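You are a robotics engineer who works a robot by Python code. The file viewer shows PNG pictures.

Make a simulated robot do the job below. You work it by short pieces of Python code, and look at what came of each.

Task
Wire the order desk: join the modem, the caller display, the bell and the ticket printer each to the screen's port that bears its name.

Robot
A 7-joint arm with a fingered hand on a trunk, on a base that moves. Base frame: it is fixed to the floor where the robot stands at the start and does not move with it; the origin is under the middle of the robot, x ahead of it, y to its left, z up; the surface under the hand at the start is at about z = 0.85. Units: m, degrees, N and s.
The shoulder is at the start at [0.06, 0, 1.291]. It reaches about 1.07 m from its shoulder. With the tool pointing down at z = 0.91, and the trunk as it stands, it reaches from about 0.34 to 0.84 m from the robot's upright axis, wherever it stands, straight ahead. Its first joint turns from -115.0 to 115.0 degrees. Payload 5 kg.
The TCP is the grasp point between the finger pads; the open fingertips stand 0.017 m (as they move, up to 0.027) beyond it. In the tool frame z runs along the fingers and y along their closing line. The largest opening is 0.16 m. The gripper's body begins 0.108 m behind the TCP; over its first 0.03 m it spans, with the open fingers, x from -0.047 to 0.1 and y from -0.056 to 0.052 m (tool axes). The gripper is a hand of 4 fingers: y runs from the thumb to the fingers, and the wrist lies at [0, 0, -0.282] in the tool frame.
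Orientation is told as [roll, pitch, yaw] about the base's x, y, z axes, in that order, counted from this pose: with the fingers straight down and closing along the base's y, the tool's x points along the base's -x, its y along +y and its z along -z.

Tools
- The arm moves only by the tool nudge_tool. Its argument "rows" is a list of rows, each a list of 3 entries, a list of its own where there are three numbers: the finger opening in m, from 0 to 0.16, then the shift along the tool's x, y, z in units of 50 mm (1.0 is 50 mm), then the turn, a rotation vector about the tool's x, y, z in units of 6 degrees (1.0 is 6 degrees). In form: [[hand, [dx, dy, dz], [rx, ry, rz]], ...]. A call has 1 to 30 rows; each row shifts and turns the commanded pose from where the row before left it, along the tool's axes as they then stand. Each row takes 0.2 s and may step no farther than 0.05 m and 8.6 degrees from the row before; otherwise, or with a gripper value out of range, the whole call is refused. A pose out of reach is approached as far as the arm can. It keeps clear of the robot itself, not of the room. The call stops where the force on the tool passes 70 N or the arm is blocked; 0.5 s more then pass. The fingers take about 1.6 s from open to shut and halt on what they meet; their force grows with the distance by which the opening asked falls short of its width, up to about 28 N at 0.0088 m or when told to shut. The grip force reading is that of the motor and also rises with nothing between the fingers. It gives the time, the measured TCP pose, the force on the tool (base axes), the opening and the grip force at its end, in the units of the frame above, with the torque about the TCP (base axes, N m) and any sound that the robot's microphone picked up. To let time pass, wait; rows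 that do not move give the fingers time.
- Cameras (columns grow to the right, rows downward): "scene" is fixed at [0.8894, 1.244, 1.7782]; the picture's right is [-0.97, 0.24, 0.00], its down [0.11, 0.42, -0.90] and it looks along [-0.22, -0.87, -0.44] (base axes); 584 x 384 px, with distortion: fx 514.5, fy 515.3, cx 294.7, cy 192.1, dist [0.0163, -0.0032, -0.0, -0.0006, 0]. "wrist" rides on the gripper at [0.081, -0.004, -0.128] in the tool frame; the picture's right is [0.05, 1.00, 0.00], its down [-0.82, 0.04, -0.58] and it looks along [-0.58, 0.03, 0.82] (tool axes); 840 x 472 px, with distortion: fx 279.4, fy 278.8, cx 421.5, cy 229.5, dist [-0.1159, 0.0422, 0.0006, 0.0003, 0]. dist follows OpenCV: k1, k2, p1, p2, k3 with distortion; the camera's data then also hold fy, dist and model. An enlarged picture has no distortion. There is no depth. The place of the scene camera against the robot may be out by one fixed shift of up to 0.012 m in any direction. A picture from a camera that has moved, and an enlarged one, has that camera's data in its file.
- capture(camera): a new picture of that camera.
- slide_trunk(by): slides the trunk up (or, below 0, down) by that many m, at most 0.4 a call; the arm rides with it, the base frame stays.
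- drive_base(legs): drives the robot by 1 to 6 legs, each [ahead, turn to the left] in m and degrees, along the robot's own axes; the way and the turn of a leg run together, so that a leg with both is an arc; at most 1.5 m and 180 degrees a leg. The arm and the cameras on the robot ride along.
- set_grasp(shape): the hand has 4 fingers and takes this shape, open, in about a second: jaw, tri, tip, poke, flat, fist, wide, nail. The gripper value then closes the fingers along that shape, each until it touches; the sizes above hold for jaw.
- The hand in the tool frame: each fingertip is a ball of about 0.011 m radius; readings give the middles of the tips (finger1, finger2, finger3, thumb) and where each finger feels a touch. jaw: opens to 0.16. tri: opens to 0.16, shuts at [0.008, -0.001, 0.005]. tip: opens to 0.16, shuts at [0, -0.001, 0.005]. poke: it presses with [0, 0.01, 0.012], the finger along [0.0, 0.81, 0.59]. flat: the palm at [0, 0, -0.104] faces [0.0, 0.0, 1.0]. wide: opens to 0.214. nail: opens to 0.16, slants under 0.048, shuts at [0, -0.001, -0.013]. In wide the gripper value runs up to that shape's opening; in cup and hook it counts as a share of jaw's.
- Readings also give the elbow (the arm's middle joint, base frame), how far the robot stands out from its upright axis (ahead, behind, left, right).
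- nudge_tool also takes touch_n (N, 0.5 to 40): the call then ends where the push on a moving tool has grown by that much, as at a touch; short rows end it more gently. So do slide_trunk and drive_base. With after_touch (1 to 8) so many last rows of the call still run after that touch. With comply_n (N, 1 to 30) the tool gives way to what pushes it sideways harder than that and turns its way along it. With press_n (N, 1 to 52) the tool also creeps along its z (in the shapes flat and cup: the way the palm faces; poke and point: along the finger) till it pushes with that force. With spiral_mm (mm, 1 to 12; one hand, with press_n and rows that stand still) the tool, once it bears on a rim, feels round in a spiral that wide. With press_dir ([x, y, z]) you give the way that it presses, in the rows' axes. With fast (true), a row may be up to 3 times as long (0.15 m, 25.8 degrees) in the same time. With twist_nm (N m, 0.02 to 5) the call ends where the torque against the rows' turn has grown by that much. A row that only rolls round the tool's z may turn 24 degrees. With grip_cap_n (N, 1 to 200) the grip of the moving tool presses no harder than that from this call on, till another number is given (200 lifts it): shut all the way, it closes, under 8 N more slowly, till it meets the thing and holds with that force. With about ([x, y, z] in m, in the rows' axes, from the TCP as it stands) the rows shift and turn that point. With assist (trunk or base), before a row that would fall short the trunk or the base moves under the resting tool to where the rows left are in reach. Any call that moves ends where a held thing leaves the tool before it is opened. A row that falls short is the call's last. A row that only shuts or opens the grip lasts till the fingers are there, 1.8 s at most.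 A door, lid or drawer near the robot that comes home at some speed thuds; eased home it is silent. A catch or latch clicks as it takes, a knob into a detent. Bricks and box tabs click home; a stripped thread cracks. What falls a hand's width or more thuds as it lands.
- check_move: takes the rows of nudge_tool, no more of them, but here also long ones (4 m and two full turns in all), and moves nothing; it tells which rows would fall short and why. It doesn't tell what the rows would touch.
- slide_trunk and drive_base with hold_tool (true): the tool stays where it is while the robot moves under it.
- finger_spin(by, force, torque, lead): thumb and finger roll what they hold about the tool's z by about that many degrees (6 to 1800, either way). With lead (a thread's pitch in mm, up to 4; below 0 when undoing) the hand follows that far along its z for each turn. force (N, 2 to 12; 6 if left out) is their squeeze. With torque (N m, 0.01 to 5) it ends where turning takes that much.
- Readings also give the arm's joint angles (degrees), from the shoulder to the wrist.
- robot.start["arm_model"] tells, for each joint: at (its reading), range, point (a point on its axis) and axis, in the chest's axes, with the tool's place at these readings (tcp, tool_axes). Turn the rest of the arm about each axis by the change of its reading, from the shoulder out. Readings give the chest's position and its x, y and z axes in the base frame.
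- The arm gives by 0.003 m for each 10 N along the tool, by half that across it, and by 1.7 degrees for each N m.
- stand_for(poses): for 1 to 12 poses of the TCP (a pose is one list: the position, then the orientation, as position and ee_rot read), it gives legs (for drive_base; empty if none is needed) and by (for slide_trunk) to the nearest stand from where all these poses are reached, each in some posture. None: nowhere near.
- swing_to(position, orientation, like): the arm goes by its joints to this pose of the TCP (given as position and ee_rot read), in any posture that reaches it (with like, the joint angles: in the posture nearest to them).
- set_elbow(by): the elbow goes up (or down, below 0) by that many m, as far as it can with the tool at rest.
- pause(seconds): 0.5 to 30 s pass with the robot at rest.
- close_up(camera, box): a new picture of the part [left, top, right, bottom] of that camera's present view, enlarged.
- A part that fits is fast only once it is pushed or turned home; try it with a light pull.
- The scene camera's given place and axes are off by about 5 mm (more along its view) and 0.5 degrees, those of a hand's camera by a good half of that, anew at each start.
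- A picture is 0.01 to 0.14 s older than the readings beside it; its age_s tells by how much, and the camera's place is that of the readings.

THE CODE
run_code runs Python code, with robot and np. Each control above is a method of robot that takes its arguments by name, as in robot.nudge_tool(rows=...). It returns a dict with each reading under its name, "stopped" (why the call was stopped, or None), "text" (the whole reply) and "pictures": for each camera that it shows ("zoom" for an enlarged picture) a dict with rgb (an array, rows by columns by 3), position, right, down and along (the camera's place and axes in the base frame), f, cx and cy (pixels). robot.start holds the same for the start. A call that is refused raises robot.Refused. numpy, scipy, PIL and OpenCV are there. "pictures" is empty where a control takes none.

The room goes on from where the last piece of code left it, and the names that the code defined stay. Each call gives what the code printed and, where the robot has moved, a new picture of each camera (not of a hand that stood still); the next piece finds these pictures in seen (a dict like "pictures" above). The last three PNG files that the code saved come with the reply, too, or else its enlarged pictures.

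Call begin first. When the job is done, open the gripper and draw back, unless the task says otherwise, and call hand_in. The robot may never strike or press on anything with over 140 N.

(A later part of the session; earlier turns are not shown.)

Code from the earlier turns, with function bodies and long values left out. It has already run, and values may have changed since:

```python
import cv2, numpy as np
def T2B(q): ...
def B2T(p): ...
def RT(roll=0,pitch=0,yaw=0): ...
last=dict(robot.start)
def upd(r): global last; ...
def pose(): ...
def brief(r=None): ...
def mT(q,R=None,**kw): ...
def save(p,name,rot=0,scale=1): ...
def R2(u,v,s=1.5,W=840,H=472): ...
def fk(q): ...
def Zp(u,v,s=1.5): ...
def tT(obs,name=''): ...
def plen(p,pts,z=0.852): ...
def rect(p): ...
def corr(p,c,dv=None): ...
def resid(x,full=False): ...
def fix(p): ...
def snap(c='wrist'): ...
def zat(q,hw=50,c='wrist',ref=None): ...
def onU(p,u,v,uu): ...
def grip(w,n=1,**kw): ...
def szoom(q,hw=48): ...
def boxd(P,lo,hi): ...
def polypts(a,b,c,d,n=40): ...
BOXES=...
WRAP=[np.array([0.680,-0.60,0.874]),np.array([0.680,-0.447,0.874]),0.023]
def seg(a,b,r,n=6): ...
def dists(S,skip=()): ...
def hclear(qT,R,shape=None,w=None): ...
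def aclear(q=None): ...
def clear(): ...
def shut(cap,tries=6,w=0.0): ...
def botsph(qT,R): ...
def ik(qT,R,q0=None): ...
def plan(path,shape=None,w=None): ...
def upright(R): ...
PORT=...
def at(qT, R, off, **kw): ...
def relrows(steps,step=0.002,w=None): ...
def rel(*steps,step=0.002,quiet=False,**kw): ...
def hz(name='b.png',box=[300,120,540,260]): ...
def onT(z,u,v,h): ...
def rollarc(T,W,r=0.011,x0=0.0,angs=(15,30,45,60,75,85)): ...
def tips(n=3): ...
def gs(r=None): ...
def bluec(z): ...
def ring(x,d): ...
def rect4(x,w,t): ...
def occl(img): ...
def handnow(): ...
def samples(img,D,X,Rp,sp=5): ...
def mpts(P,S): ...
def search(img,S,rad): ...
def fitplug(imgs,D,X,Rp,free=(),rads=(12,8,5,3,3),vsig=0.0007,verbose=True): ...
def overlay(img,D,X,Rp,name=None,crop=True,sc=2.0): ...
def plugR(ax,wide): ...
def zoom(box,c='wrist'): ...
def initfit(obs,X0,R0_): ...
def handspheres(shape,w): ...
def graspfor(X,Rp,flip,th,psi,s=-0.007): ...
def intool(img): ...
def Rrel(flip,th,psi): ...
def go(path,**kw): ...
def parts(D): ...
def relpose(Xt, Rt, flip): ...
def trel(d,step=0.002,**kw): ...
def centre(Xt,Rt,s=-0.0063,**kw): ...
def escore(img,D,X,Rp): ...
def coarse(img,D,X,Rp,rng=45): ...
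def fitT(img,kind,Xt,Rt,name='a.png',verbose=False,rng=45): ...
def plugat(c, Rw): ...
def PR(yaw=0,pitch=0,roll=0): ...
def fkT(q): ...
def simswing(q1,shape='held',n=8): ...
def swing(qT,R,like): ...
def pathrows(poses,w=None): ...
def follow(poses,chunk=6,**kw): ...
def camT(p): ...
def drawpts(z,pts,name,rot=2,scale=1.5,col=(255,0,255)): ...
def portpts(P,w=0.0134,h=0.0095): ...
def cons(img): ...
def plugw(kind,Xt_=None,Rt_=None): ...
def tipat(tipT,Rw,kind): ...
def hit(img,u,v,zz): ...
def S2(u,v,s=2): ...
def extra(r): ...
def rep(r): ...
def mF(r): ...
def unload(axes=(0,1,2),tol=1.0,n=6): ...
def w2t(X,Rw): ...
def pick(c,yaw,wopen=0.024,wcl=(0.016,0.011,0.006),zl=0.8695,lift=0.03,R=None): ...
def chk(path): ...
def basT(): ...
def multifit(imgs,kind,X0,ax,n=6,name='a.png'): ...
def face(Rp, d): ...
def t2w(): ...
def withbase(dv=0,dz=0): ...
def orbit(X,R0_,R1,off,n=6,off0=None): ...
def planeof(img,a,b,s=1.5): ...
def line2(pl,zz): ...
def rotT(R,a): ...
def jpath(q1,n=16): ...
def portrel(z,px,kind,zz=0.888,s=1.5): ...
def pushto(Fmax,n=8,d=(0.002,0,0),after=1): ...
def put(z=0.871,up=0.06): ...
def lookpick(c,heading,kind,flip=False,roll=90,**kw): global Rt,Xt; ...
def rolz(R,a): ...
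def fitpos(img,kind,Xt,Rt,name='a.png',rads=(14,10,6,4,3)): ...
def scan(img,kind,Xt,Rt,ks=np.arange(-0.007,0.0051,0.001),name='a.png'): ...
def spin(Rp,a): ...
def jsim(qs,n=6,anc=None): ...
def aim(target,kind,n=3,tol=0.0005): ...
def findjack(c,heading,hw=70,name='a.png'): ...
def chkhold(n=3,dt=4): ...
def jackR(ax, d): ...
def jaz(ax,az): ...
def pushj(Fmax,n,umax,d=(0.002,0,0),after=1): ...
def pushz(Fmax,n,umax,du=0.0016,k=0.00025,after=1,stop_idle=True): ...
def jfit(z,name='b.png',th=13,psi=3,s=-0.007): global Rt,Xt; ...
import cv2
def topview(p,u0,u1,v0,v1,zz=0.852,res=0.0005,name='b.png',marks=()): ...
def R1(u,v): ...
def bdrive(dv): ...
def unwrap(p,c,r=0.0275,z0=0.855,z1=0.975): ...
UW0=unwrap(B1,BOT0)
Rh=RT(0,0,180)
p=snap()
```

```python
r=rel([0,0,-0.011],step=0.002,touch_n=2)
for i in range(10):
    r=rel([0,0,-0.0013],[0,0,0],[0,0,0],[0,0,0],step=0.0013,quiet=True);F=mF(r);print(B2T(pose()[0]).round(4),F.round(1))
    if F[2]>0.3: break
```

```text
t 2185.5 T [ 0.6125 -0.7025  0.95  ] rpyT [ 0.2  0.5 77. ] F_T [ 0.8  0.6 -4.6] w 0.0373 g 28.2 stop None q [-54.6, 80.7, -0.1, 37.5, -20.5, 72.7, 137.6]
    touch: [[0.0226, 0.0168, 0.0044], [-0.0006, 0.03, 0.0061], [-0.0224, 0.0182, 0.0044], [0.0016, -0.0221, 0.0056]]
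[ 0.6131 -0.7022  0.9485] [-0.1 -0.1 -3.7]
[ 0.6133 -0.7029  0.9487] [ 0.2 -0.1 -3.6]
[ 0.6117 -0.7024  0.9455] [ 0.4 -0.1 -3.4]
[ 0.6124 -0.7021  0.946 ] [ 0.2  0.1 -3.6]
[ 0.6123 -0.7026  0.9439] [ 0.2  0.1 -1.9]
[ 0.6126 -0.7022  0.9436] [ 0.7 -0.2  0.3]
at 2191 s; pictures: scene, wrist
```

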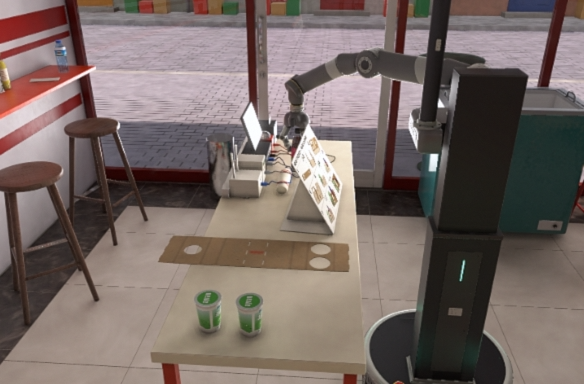

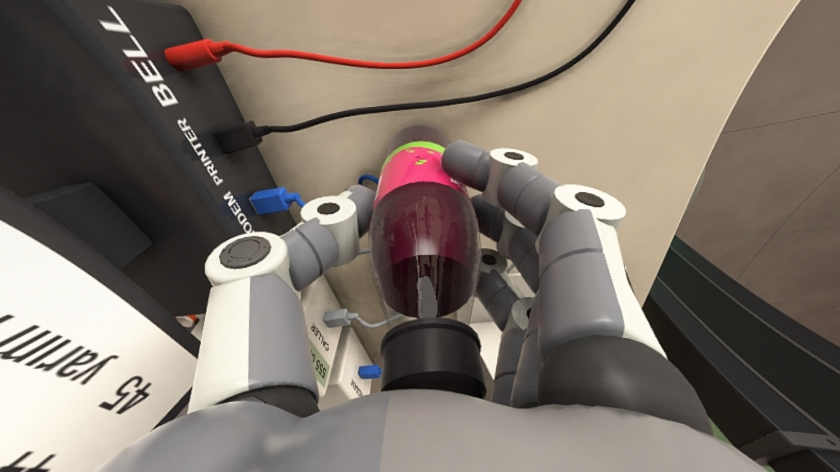

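```python
for w_ in(0.030,0.036,0.042,0.048,0.055,0.062,0.072,0.088): r=grip(w_,2,grip_cap_n=200)
brief(r);print(r['fingertips'])
if not r.get('touch'):
    ok=go([([0.612,-0.7025,1.0],RT(0,0,77))],step=0.006,touch_n=2) and go([([0.612,-0.7025,1.10],RT(0,0,77))],step=0.012,touch_n=3)
```

```text
t 2199.1 T [ 0.6123 -0.7019  0.9447] rpyT [ 0.1  0.5 77. ] F_T [1.  0.8 0.2] w 0.0852 g 0.0 stop None q [-54.6, 81.5, -0.2, 36.7, -20.4, 72.7, 137.7]
[[0.0303, 0.054, 0.006], [-0.0005, 0.0539, 0.0059], [-0.0302, 0.0539, 0.0061], [-0.0002, -0.0559, 0.0033]]
t 2201.7 T [ 0.6109 -0.702   0.9972] rpyT [ 0.3 -0.1 77.1] F_T [-0.7  0.3  0.4] w 0.0852 g 0.1 stop None q [-54.6, 75.6, -0.6, 40.7, -20.5, 75.4, 136.1]
hand {'screen': 0.0875, 'sign': 0.0915, 'panel': 0.1077, 'wrap': 0.1238} arm {'sign': 0.1632, 'panel': 0.2196, 'caller': 0.2983, 'screen': 0.3077} [ 0.312 -0.487  1.417]
t 2206.2 T [ 0.6126 -0.7033  1.0992] rpyT [-0.3 -0.2 77.2] F_T [-0.5 -0.2 -0.4] w 0.0852 g 0.1 stop None q [-54.9, 66.4, -1.9, 43.5, -21.7, 82.9, 132.7]
hand {'sign': 0.0893, 'panel': 0.1408, 'screen': 0.1671, 'caller': 0.1833} arm {'sign': 0.2464, 'panel': 0.2919, 'caller': 0.3933, 'screen': 0.4063} [ 0.301 -0.478  1.478]
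at 2206 s; pictures: scene, wrist
```

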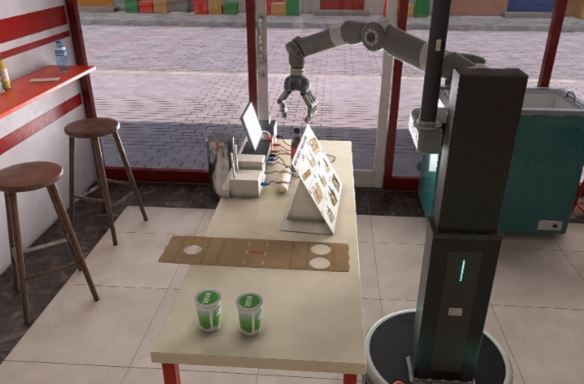

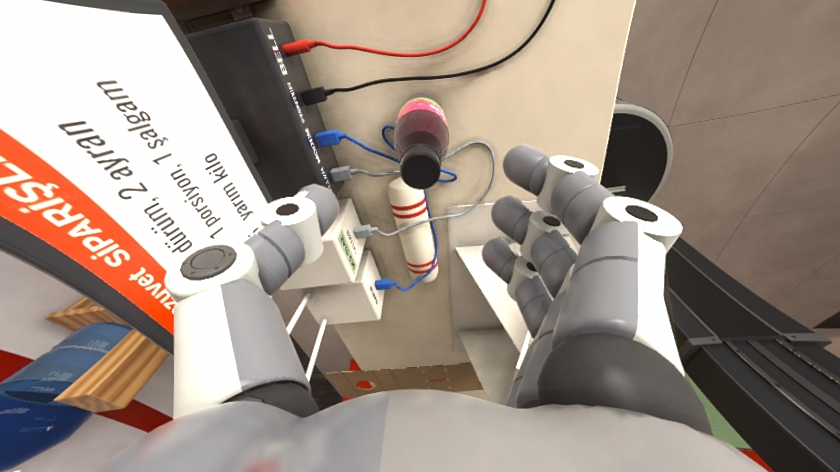

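```python
ok=go([([0.58,-0.72,1.17],RT(0,0,75)),([0.44,-0.76,1.17],RT(0,-8,55))],step=0.025)
zb=zat([0.61,-0.70,0.93],hw=150);save(zb,'a.png',rot=2)
UW1=unwrap(zb,[0.6095,-0.7015]);save(np.vstack([UW0,UW1]),'b.png')
```

```text
t 2207.5 T [ 0.579  -0.7197  1.1712] rpyT [-0.1  0.  75.1] F_T [ 0.3 -0.  -0.5] w 0.0852 g 0.1 stop None q [-53.2, 58.3, -3.3, 48.7, -22.3, 86.7, 130.3]
hand {'sign': 0.1222, 'panel': 0.1975, 'screen': 0.2466, 'dome': 0.2584} arm {'sign': 0.3118, 'panel': 0.3664, 'caller': 0.4714, 'dome': 0.4794} [ 0.278 -0.475  1.529]
t 2209.1 T [ 0.4399 -0.7605  1.1706] rpyT [ 0.1 -8.2 54.7] F_T [-1.   0.1 -0.2] w 0.0852 g 0.2 stop None q [-39.8, 46.4, -2.5, 71.3, -11.0, 76.8, 137.2]
hand {'sign': 0.2001, 'table': 0.2992, 'dome': 0.3311, 'screen': 0.335} arm {'sign': 0.3684, 'panel': 0.4791, 'dome': 0.5345, 'table': 0.5349} [ 0.194 -0.501  1.597]
at 2209 s; pictures: scene, wrist, a.png, b.png
```

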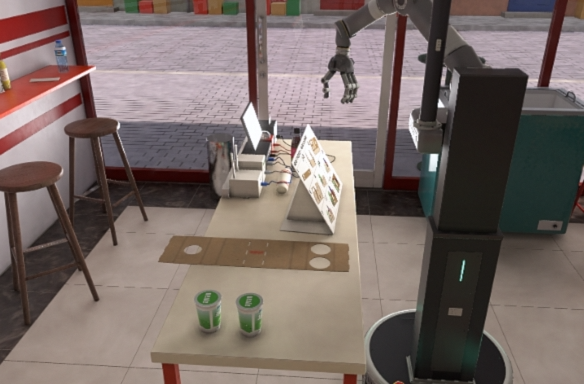

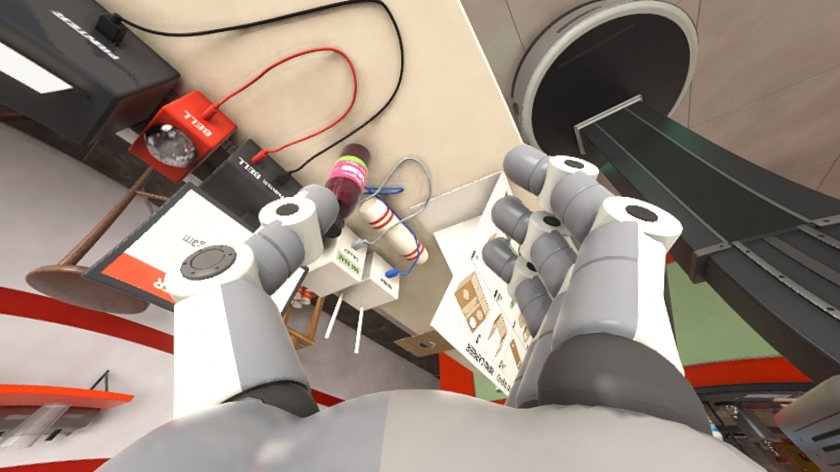

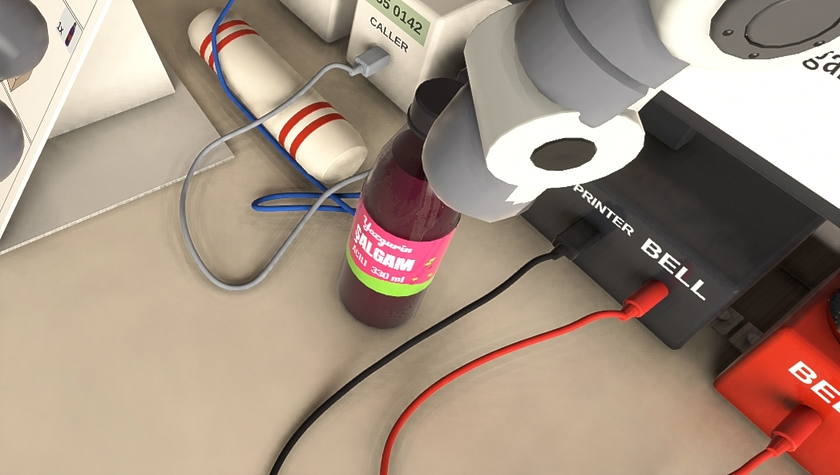

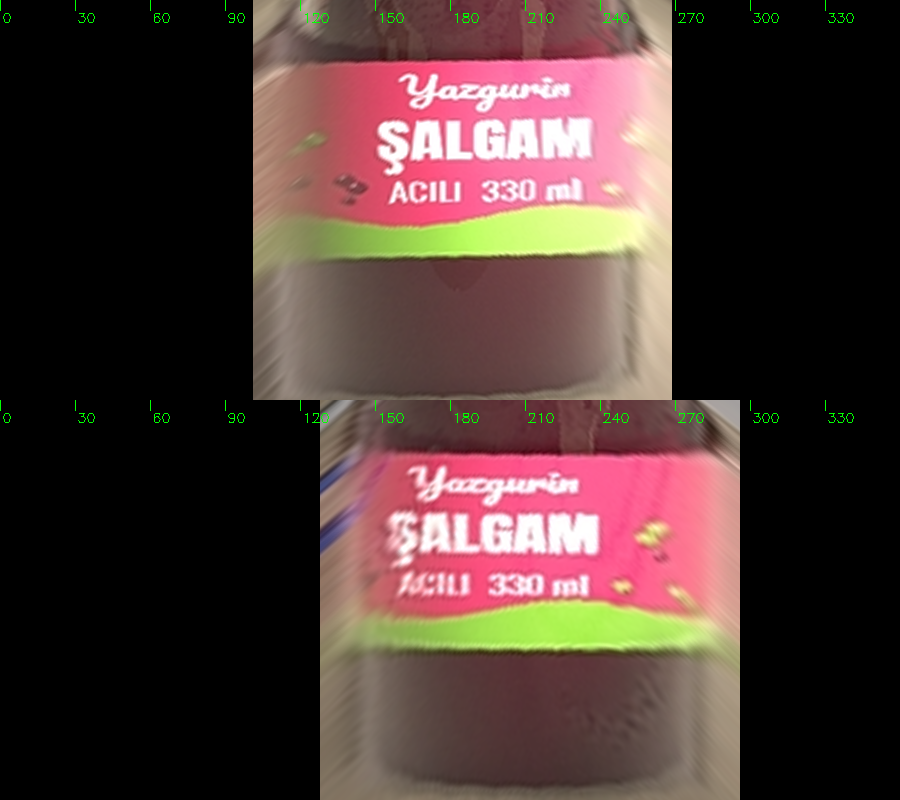

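```python
BOXES['bottle']=([0.582,-0.73,0.85],[0.638,-0.674,1.04])
ok=go([([0.48,-0.72,1.25],RT(0,0,110)),([0.55,-0.60,1.24],RT(0,0,178))],step=0.03)
r=upd(robot.drive_base(legs=[[0.22,0]],hold_tool=True));print(basT())
tiles=[]
def edge(vs,vc):
    ok=go([([0.668,vc,1.17],RT(0,6,178))],step=0.03)
    ref=snap()
    for n_ in vs:
        z=zat([0.728,PORT[n_][1],0.888],hw=35,ref=ref);im=np.rot90(z['rgb'],2)[:,180:660].copy();im=cv2.resize(im,(360,356));cv2.putText(im,n_,(5,20),0,0.7,(255,0,255),2);tiles.append(im)
edge(['modem','caller'],-0.495);edge(['scaller','smodem'],-0.676);edge(['sprinter','sbell'],-0.777);edge(['bell','printer'],-0.93)
save(np.vstack([np.hstack(tiles[:4]),np.hstack(tiles[4:])]),'a.png')
```

```text
t 2211.1 T [ 0.4804 -0.7188  1.2509] rpyT [  0.    0.  110.2] F_T [0.1 0.7 0.1] w 0.0852 g 0.0 stop None q [-43.6, 40.2, 5.0, 70.0, -27.3, 82.8, 94.9]
hand {'sign': 0.1823, 'bottle': 0.1966, 'panel': 0.3229, 'caller': 0.359} arm {'sign': 0.3897, 'bottle': 0.4368, 'panel': 0.4903, 'table': 0.5581} [ 0.194 -0.464  1.629]
t 2213.6 T [ 0.5499 -0.602   1.2373] rpyT [  0.2  -0.2 178.1] F_T [-0.1  0.4  0.2] w 0.0852 g 0.0 stop None q [-46.2, 39.6, 19.9, 75.0, -36.7, 80.2, 46.4]
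hand {'sign': 0.1046, 'bottle': 0.181, 'panel': 0.2794, 'caller': 0.315} arm {'sign': 0.344, 'bottle': 0.4212, 'panel': 0.4372, 'ant': 0.52} [ 0.207 -0.445  1.633]
(array([ 0.   , -0.428]), -108.0)
t 2220.4 T [ 0.6678 -0.4933  1.1719] rpyT [ -0.1   6.  177.9] F_T [-1.1  0.5  0.5] w 0.0852 g 0.1 stop None q [-74.3, 43.3, 23.1, 80.4, -36.9, 63.5, 87.0]
hand {'sign': 0.0845, 'panel': 0.1576, 'bottle': 0.1667, 'ant': 0.2058} arm {'sign': 0.283, 'panel': 0.3496, 'bottle': 0.3849, 'ant': 0.4057} [ 0.283 -0.551  1.616]
t 2222.3 T [ 0.6689 -0.676   1.1691] rpyT [ -0.3   5.9 177.9] F_T [-0.1 -0.3  0.2] w 0.0852 g 0.1 stop None q [-59.7, 47.5, 22.9, 72.7, -36.4, 67.3, 67.8]
hand {'bottle': 0.1085, 'sign': 0.1331, 'panel': 0.144, 'caller': 0.2061} arm {'sign': 0.3045, 'panel': 0.3321, 'bottle': 0.3465, 'ant': 0.4468} [ 0.274 -0.629  1.594]
t 2223.5 T [ 0.6688 -0.7774  1.1721] rpyT [  0.3   5.8 178.1] F_T [-1.1  0.2 -0.5] w 0.0852 g 0.0 stop None q [-54.6, 52.8, 21.1, 62.0, -37.1, 73.4, 55.9]
hand {'bottle': 0.1157, 'panel': 0.1453, 'sign': 0.1918, 'dome': 0.2113} arm {'panel': 0.333, 'sign': 0.3486, 'bottle': 0.3501, 'dome': 0.4515} [ 0.277 -0.666  1.564]
t 2225.1 T [ 0.6677 -0.9281  1.1693] rpyT [  0.    6.4 178. ] F_T [-0.9  0.   0.1] w 0.0853 g 0.0 stop None q [-51.9, 72.5, 16.2, 22.2, -41.5, 96.6, 30.6]
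hand {'panel': 0.1699, 'bottle': 0.1791, 'printer': 0.1985, 'dome': 0.208} arm {'panel': 0.3423, 'sign': 0.3743, 'bottle': 0.3916, 'printer': 0.4361} [ 0.305 -0.712  1.44 ]
at 2225 s; pictures: scene, wrist, a.png
```

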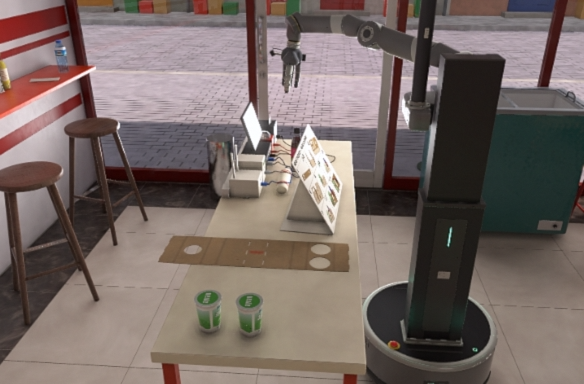

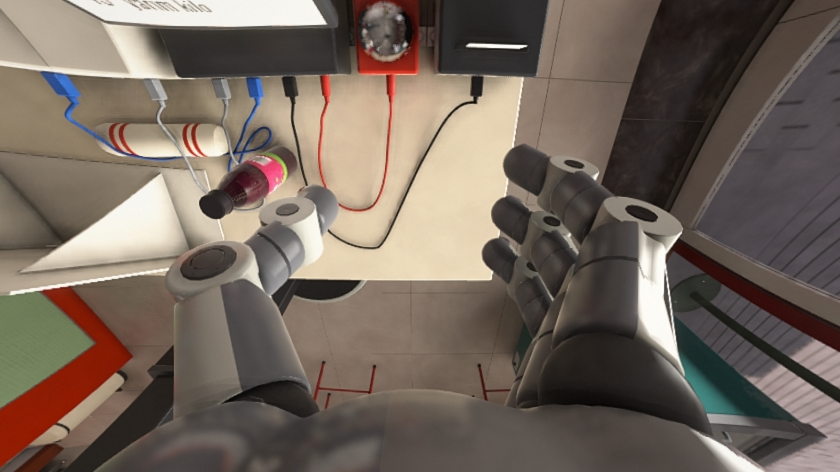

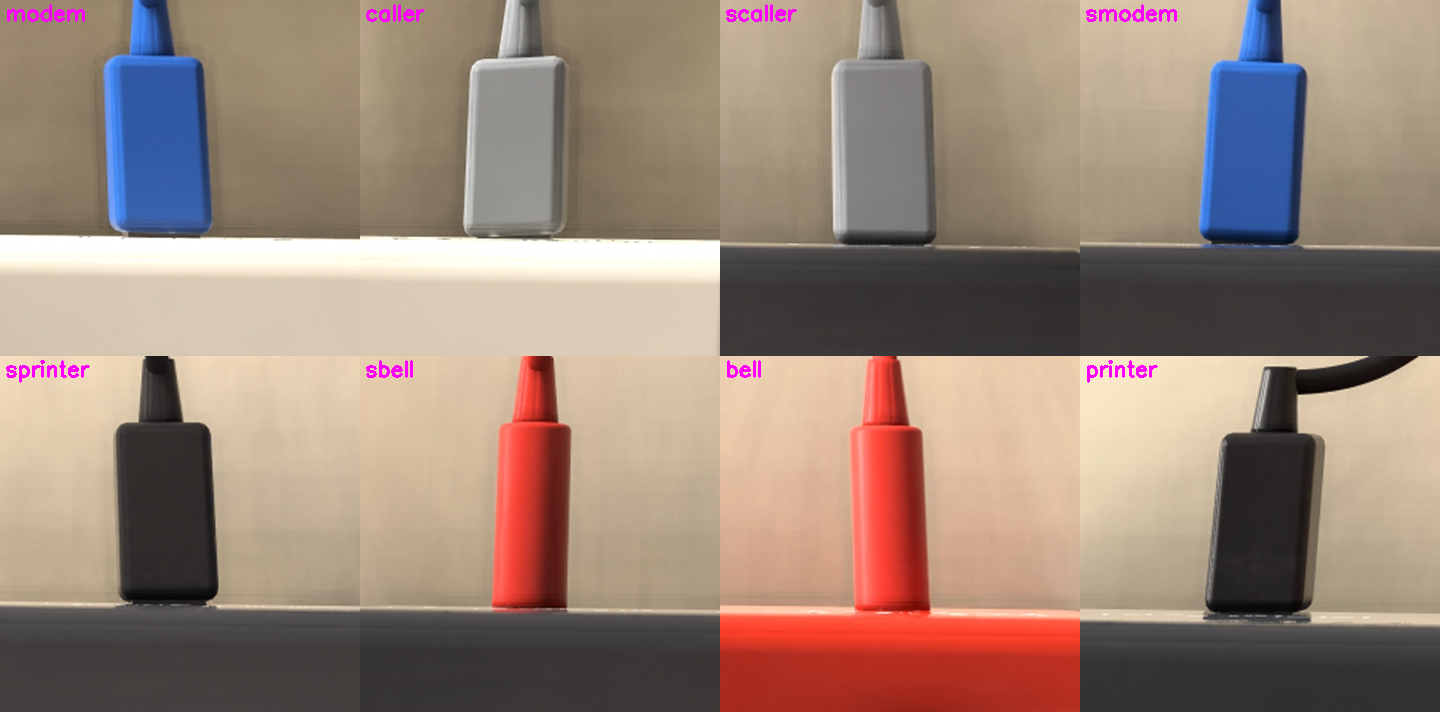

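```python
ok=go([([0.50,-0.85,1.27],RT(0,0,165)),([0.30,-0.85,1.28],RT(0,0,150))],step=0.03,w=0.16)
r=grip(0.16,3);brief(r)
s1=snap('scene');s0=robot.start['pictures']['scene']
cr=lambda p:cv2.resize(p['rgb'][90:370,140:380],None,fx=2.6,fy=2.6,interpolation=cv2.INTER_CUBIC)
save(np.hstack([cr(s0),cr(s1)]),'a.png')
cr2=lambda p:cv2.resize(p['rgb'][115:205,225:325],None,fx=6.5,fy=6.5,interpolation=cv2.INTER_CUBIC)
save(np.hstack([cr2(s0),cr2(s1)]),'b.png')
print(WRAP)
```

```text
t 2227.4 T [ 0.4994 -0.8528  1.2713] rpyT [  0.1   0.  165.1] F_T [-0.8  0.4 -0.1] w 0.1589 g 0.0 stop None q [-41.1, 33.3, 18.7, 79.9, -34.1, 81.1, 53.0]
hand {'bottle': 0.2206, 'sign': 0.248, 'panel': 0.3427, 'printer': 0.374} arm {'sign': 0.467, 'bottle': 0.4671, 'panel': 0.4933, 'table': 0.555} [ 0.171 -0.663  1.659]
t 2229.3 T [ 0.3029 -0.8497  1.2812] rpyT [ -0.1   0.4 150.2] F_T [ 0.3 -0.2 -0.1] w 0.1589 g 0.1 stop None q [-24.7, 11.6, 16.7, 109.7, -22.7, 69.2, 54.0]
hand {'bottle': 0.3196, 'sign': 0.3257, 'table': 0.4119, 'leg': 0.462} arm {'sign': 0.5286, 'bottle': 0.5406, 'table': 0.5576, 'panel': 0.6404} [ 0.058 -0.587  1.731]
t 2230.1 T [ 0.3028 -0.8499  1.2811] rpyT [  0.    0.  150.2] F_T [-0.3  0.2 -0.4] w 0.1589 g 0.1 stop None q [-24.7, 11.8, 16.7, 109.6, -23.0, 69.5, 54.0]
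[array([ 0.652, -0.6  ,  0.871]), array([ 0.652, -0.447,  0.871]), 0.025]
at 2230 s; pictures: scene, wrist, a.png, b.png
```

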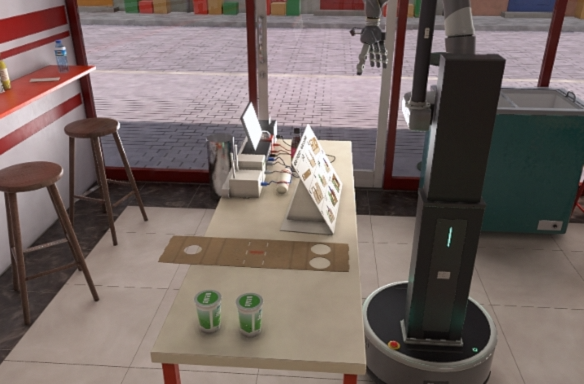

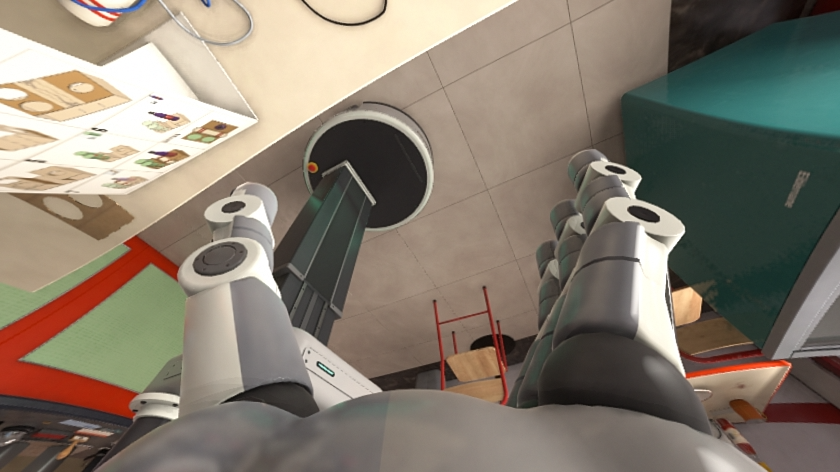

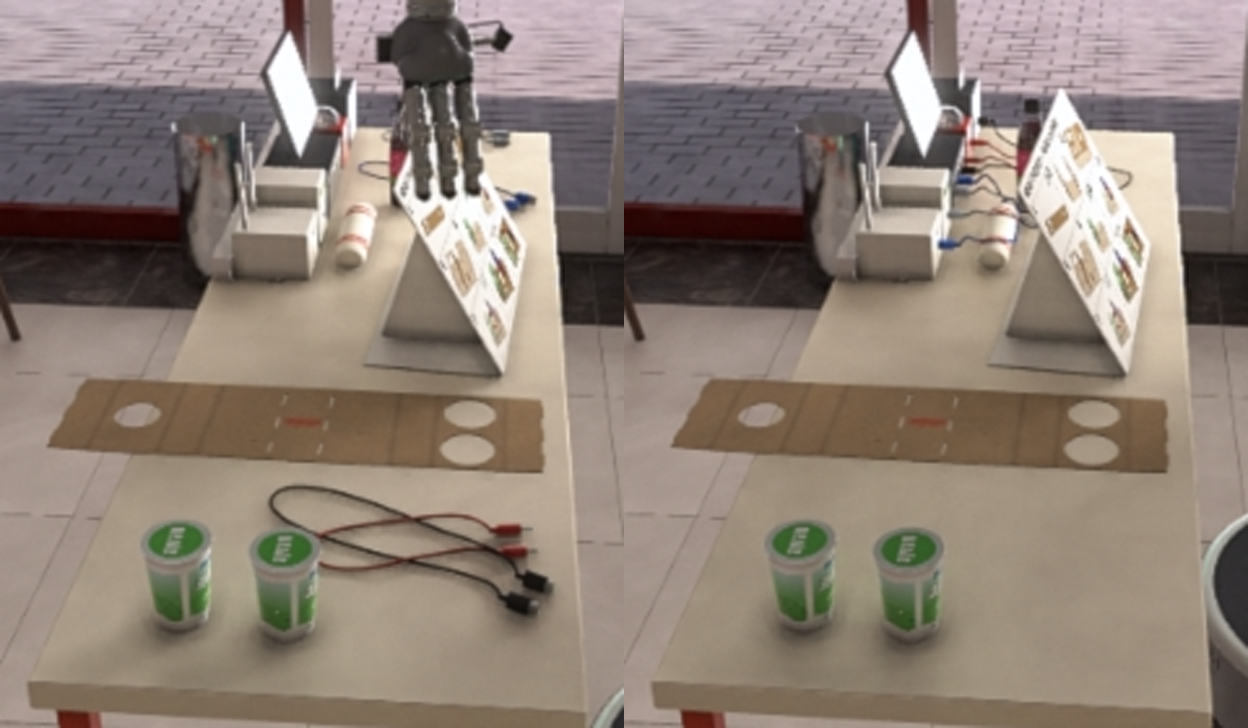

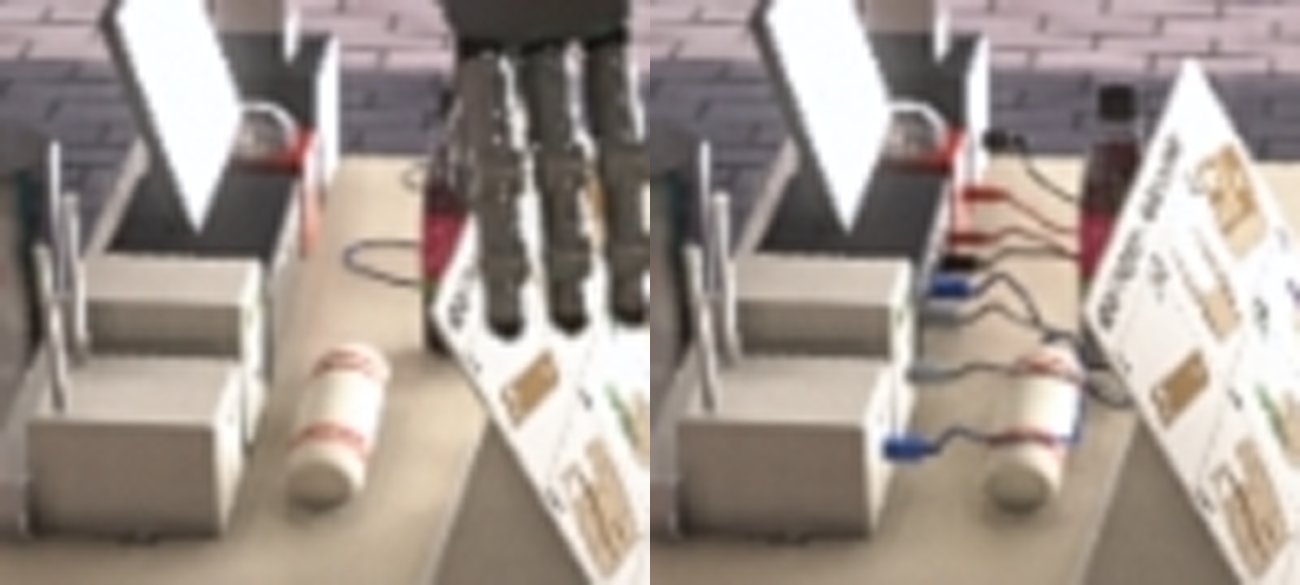

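Request:
hand_in()

```text
Handed in.
```

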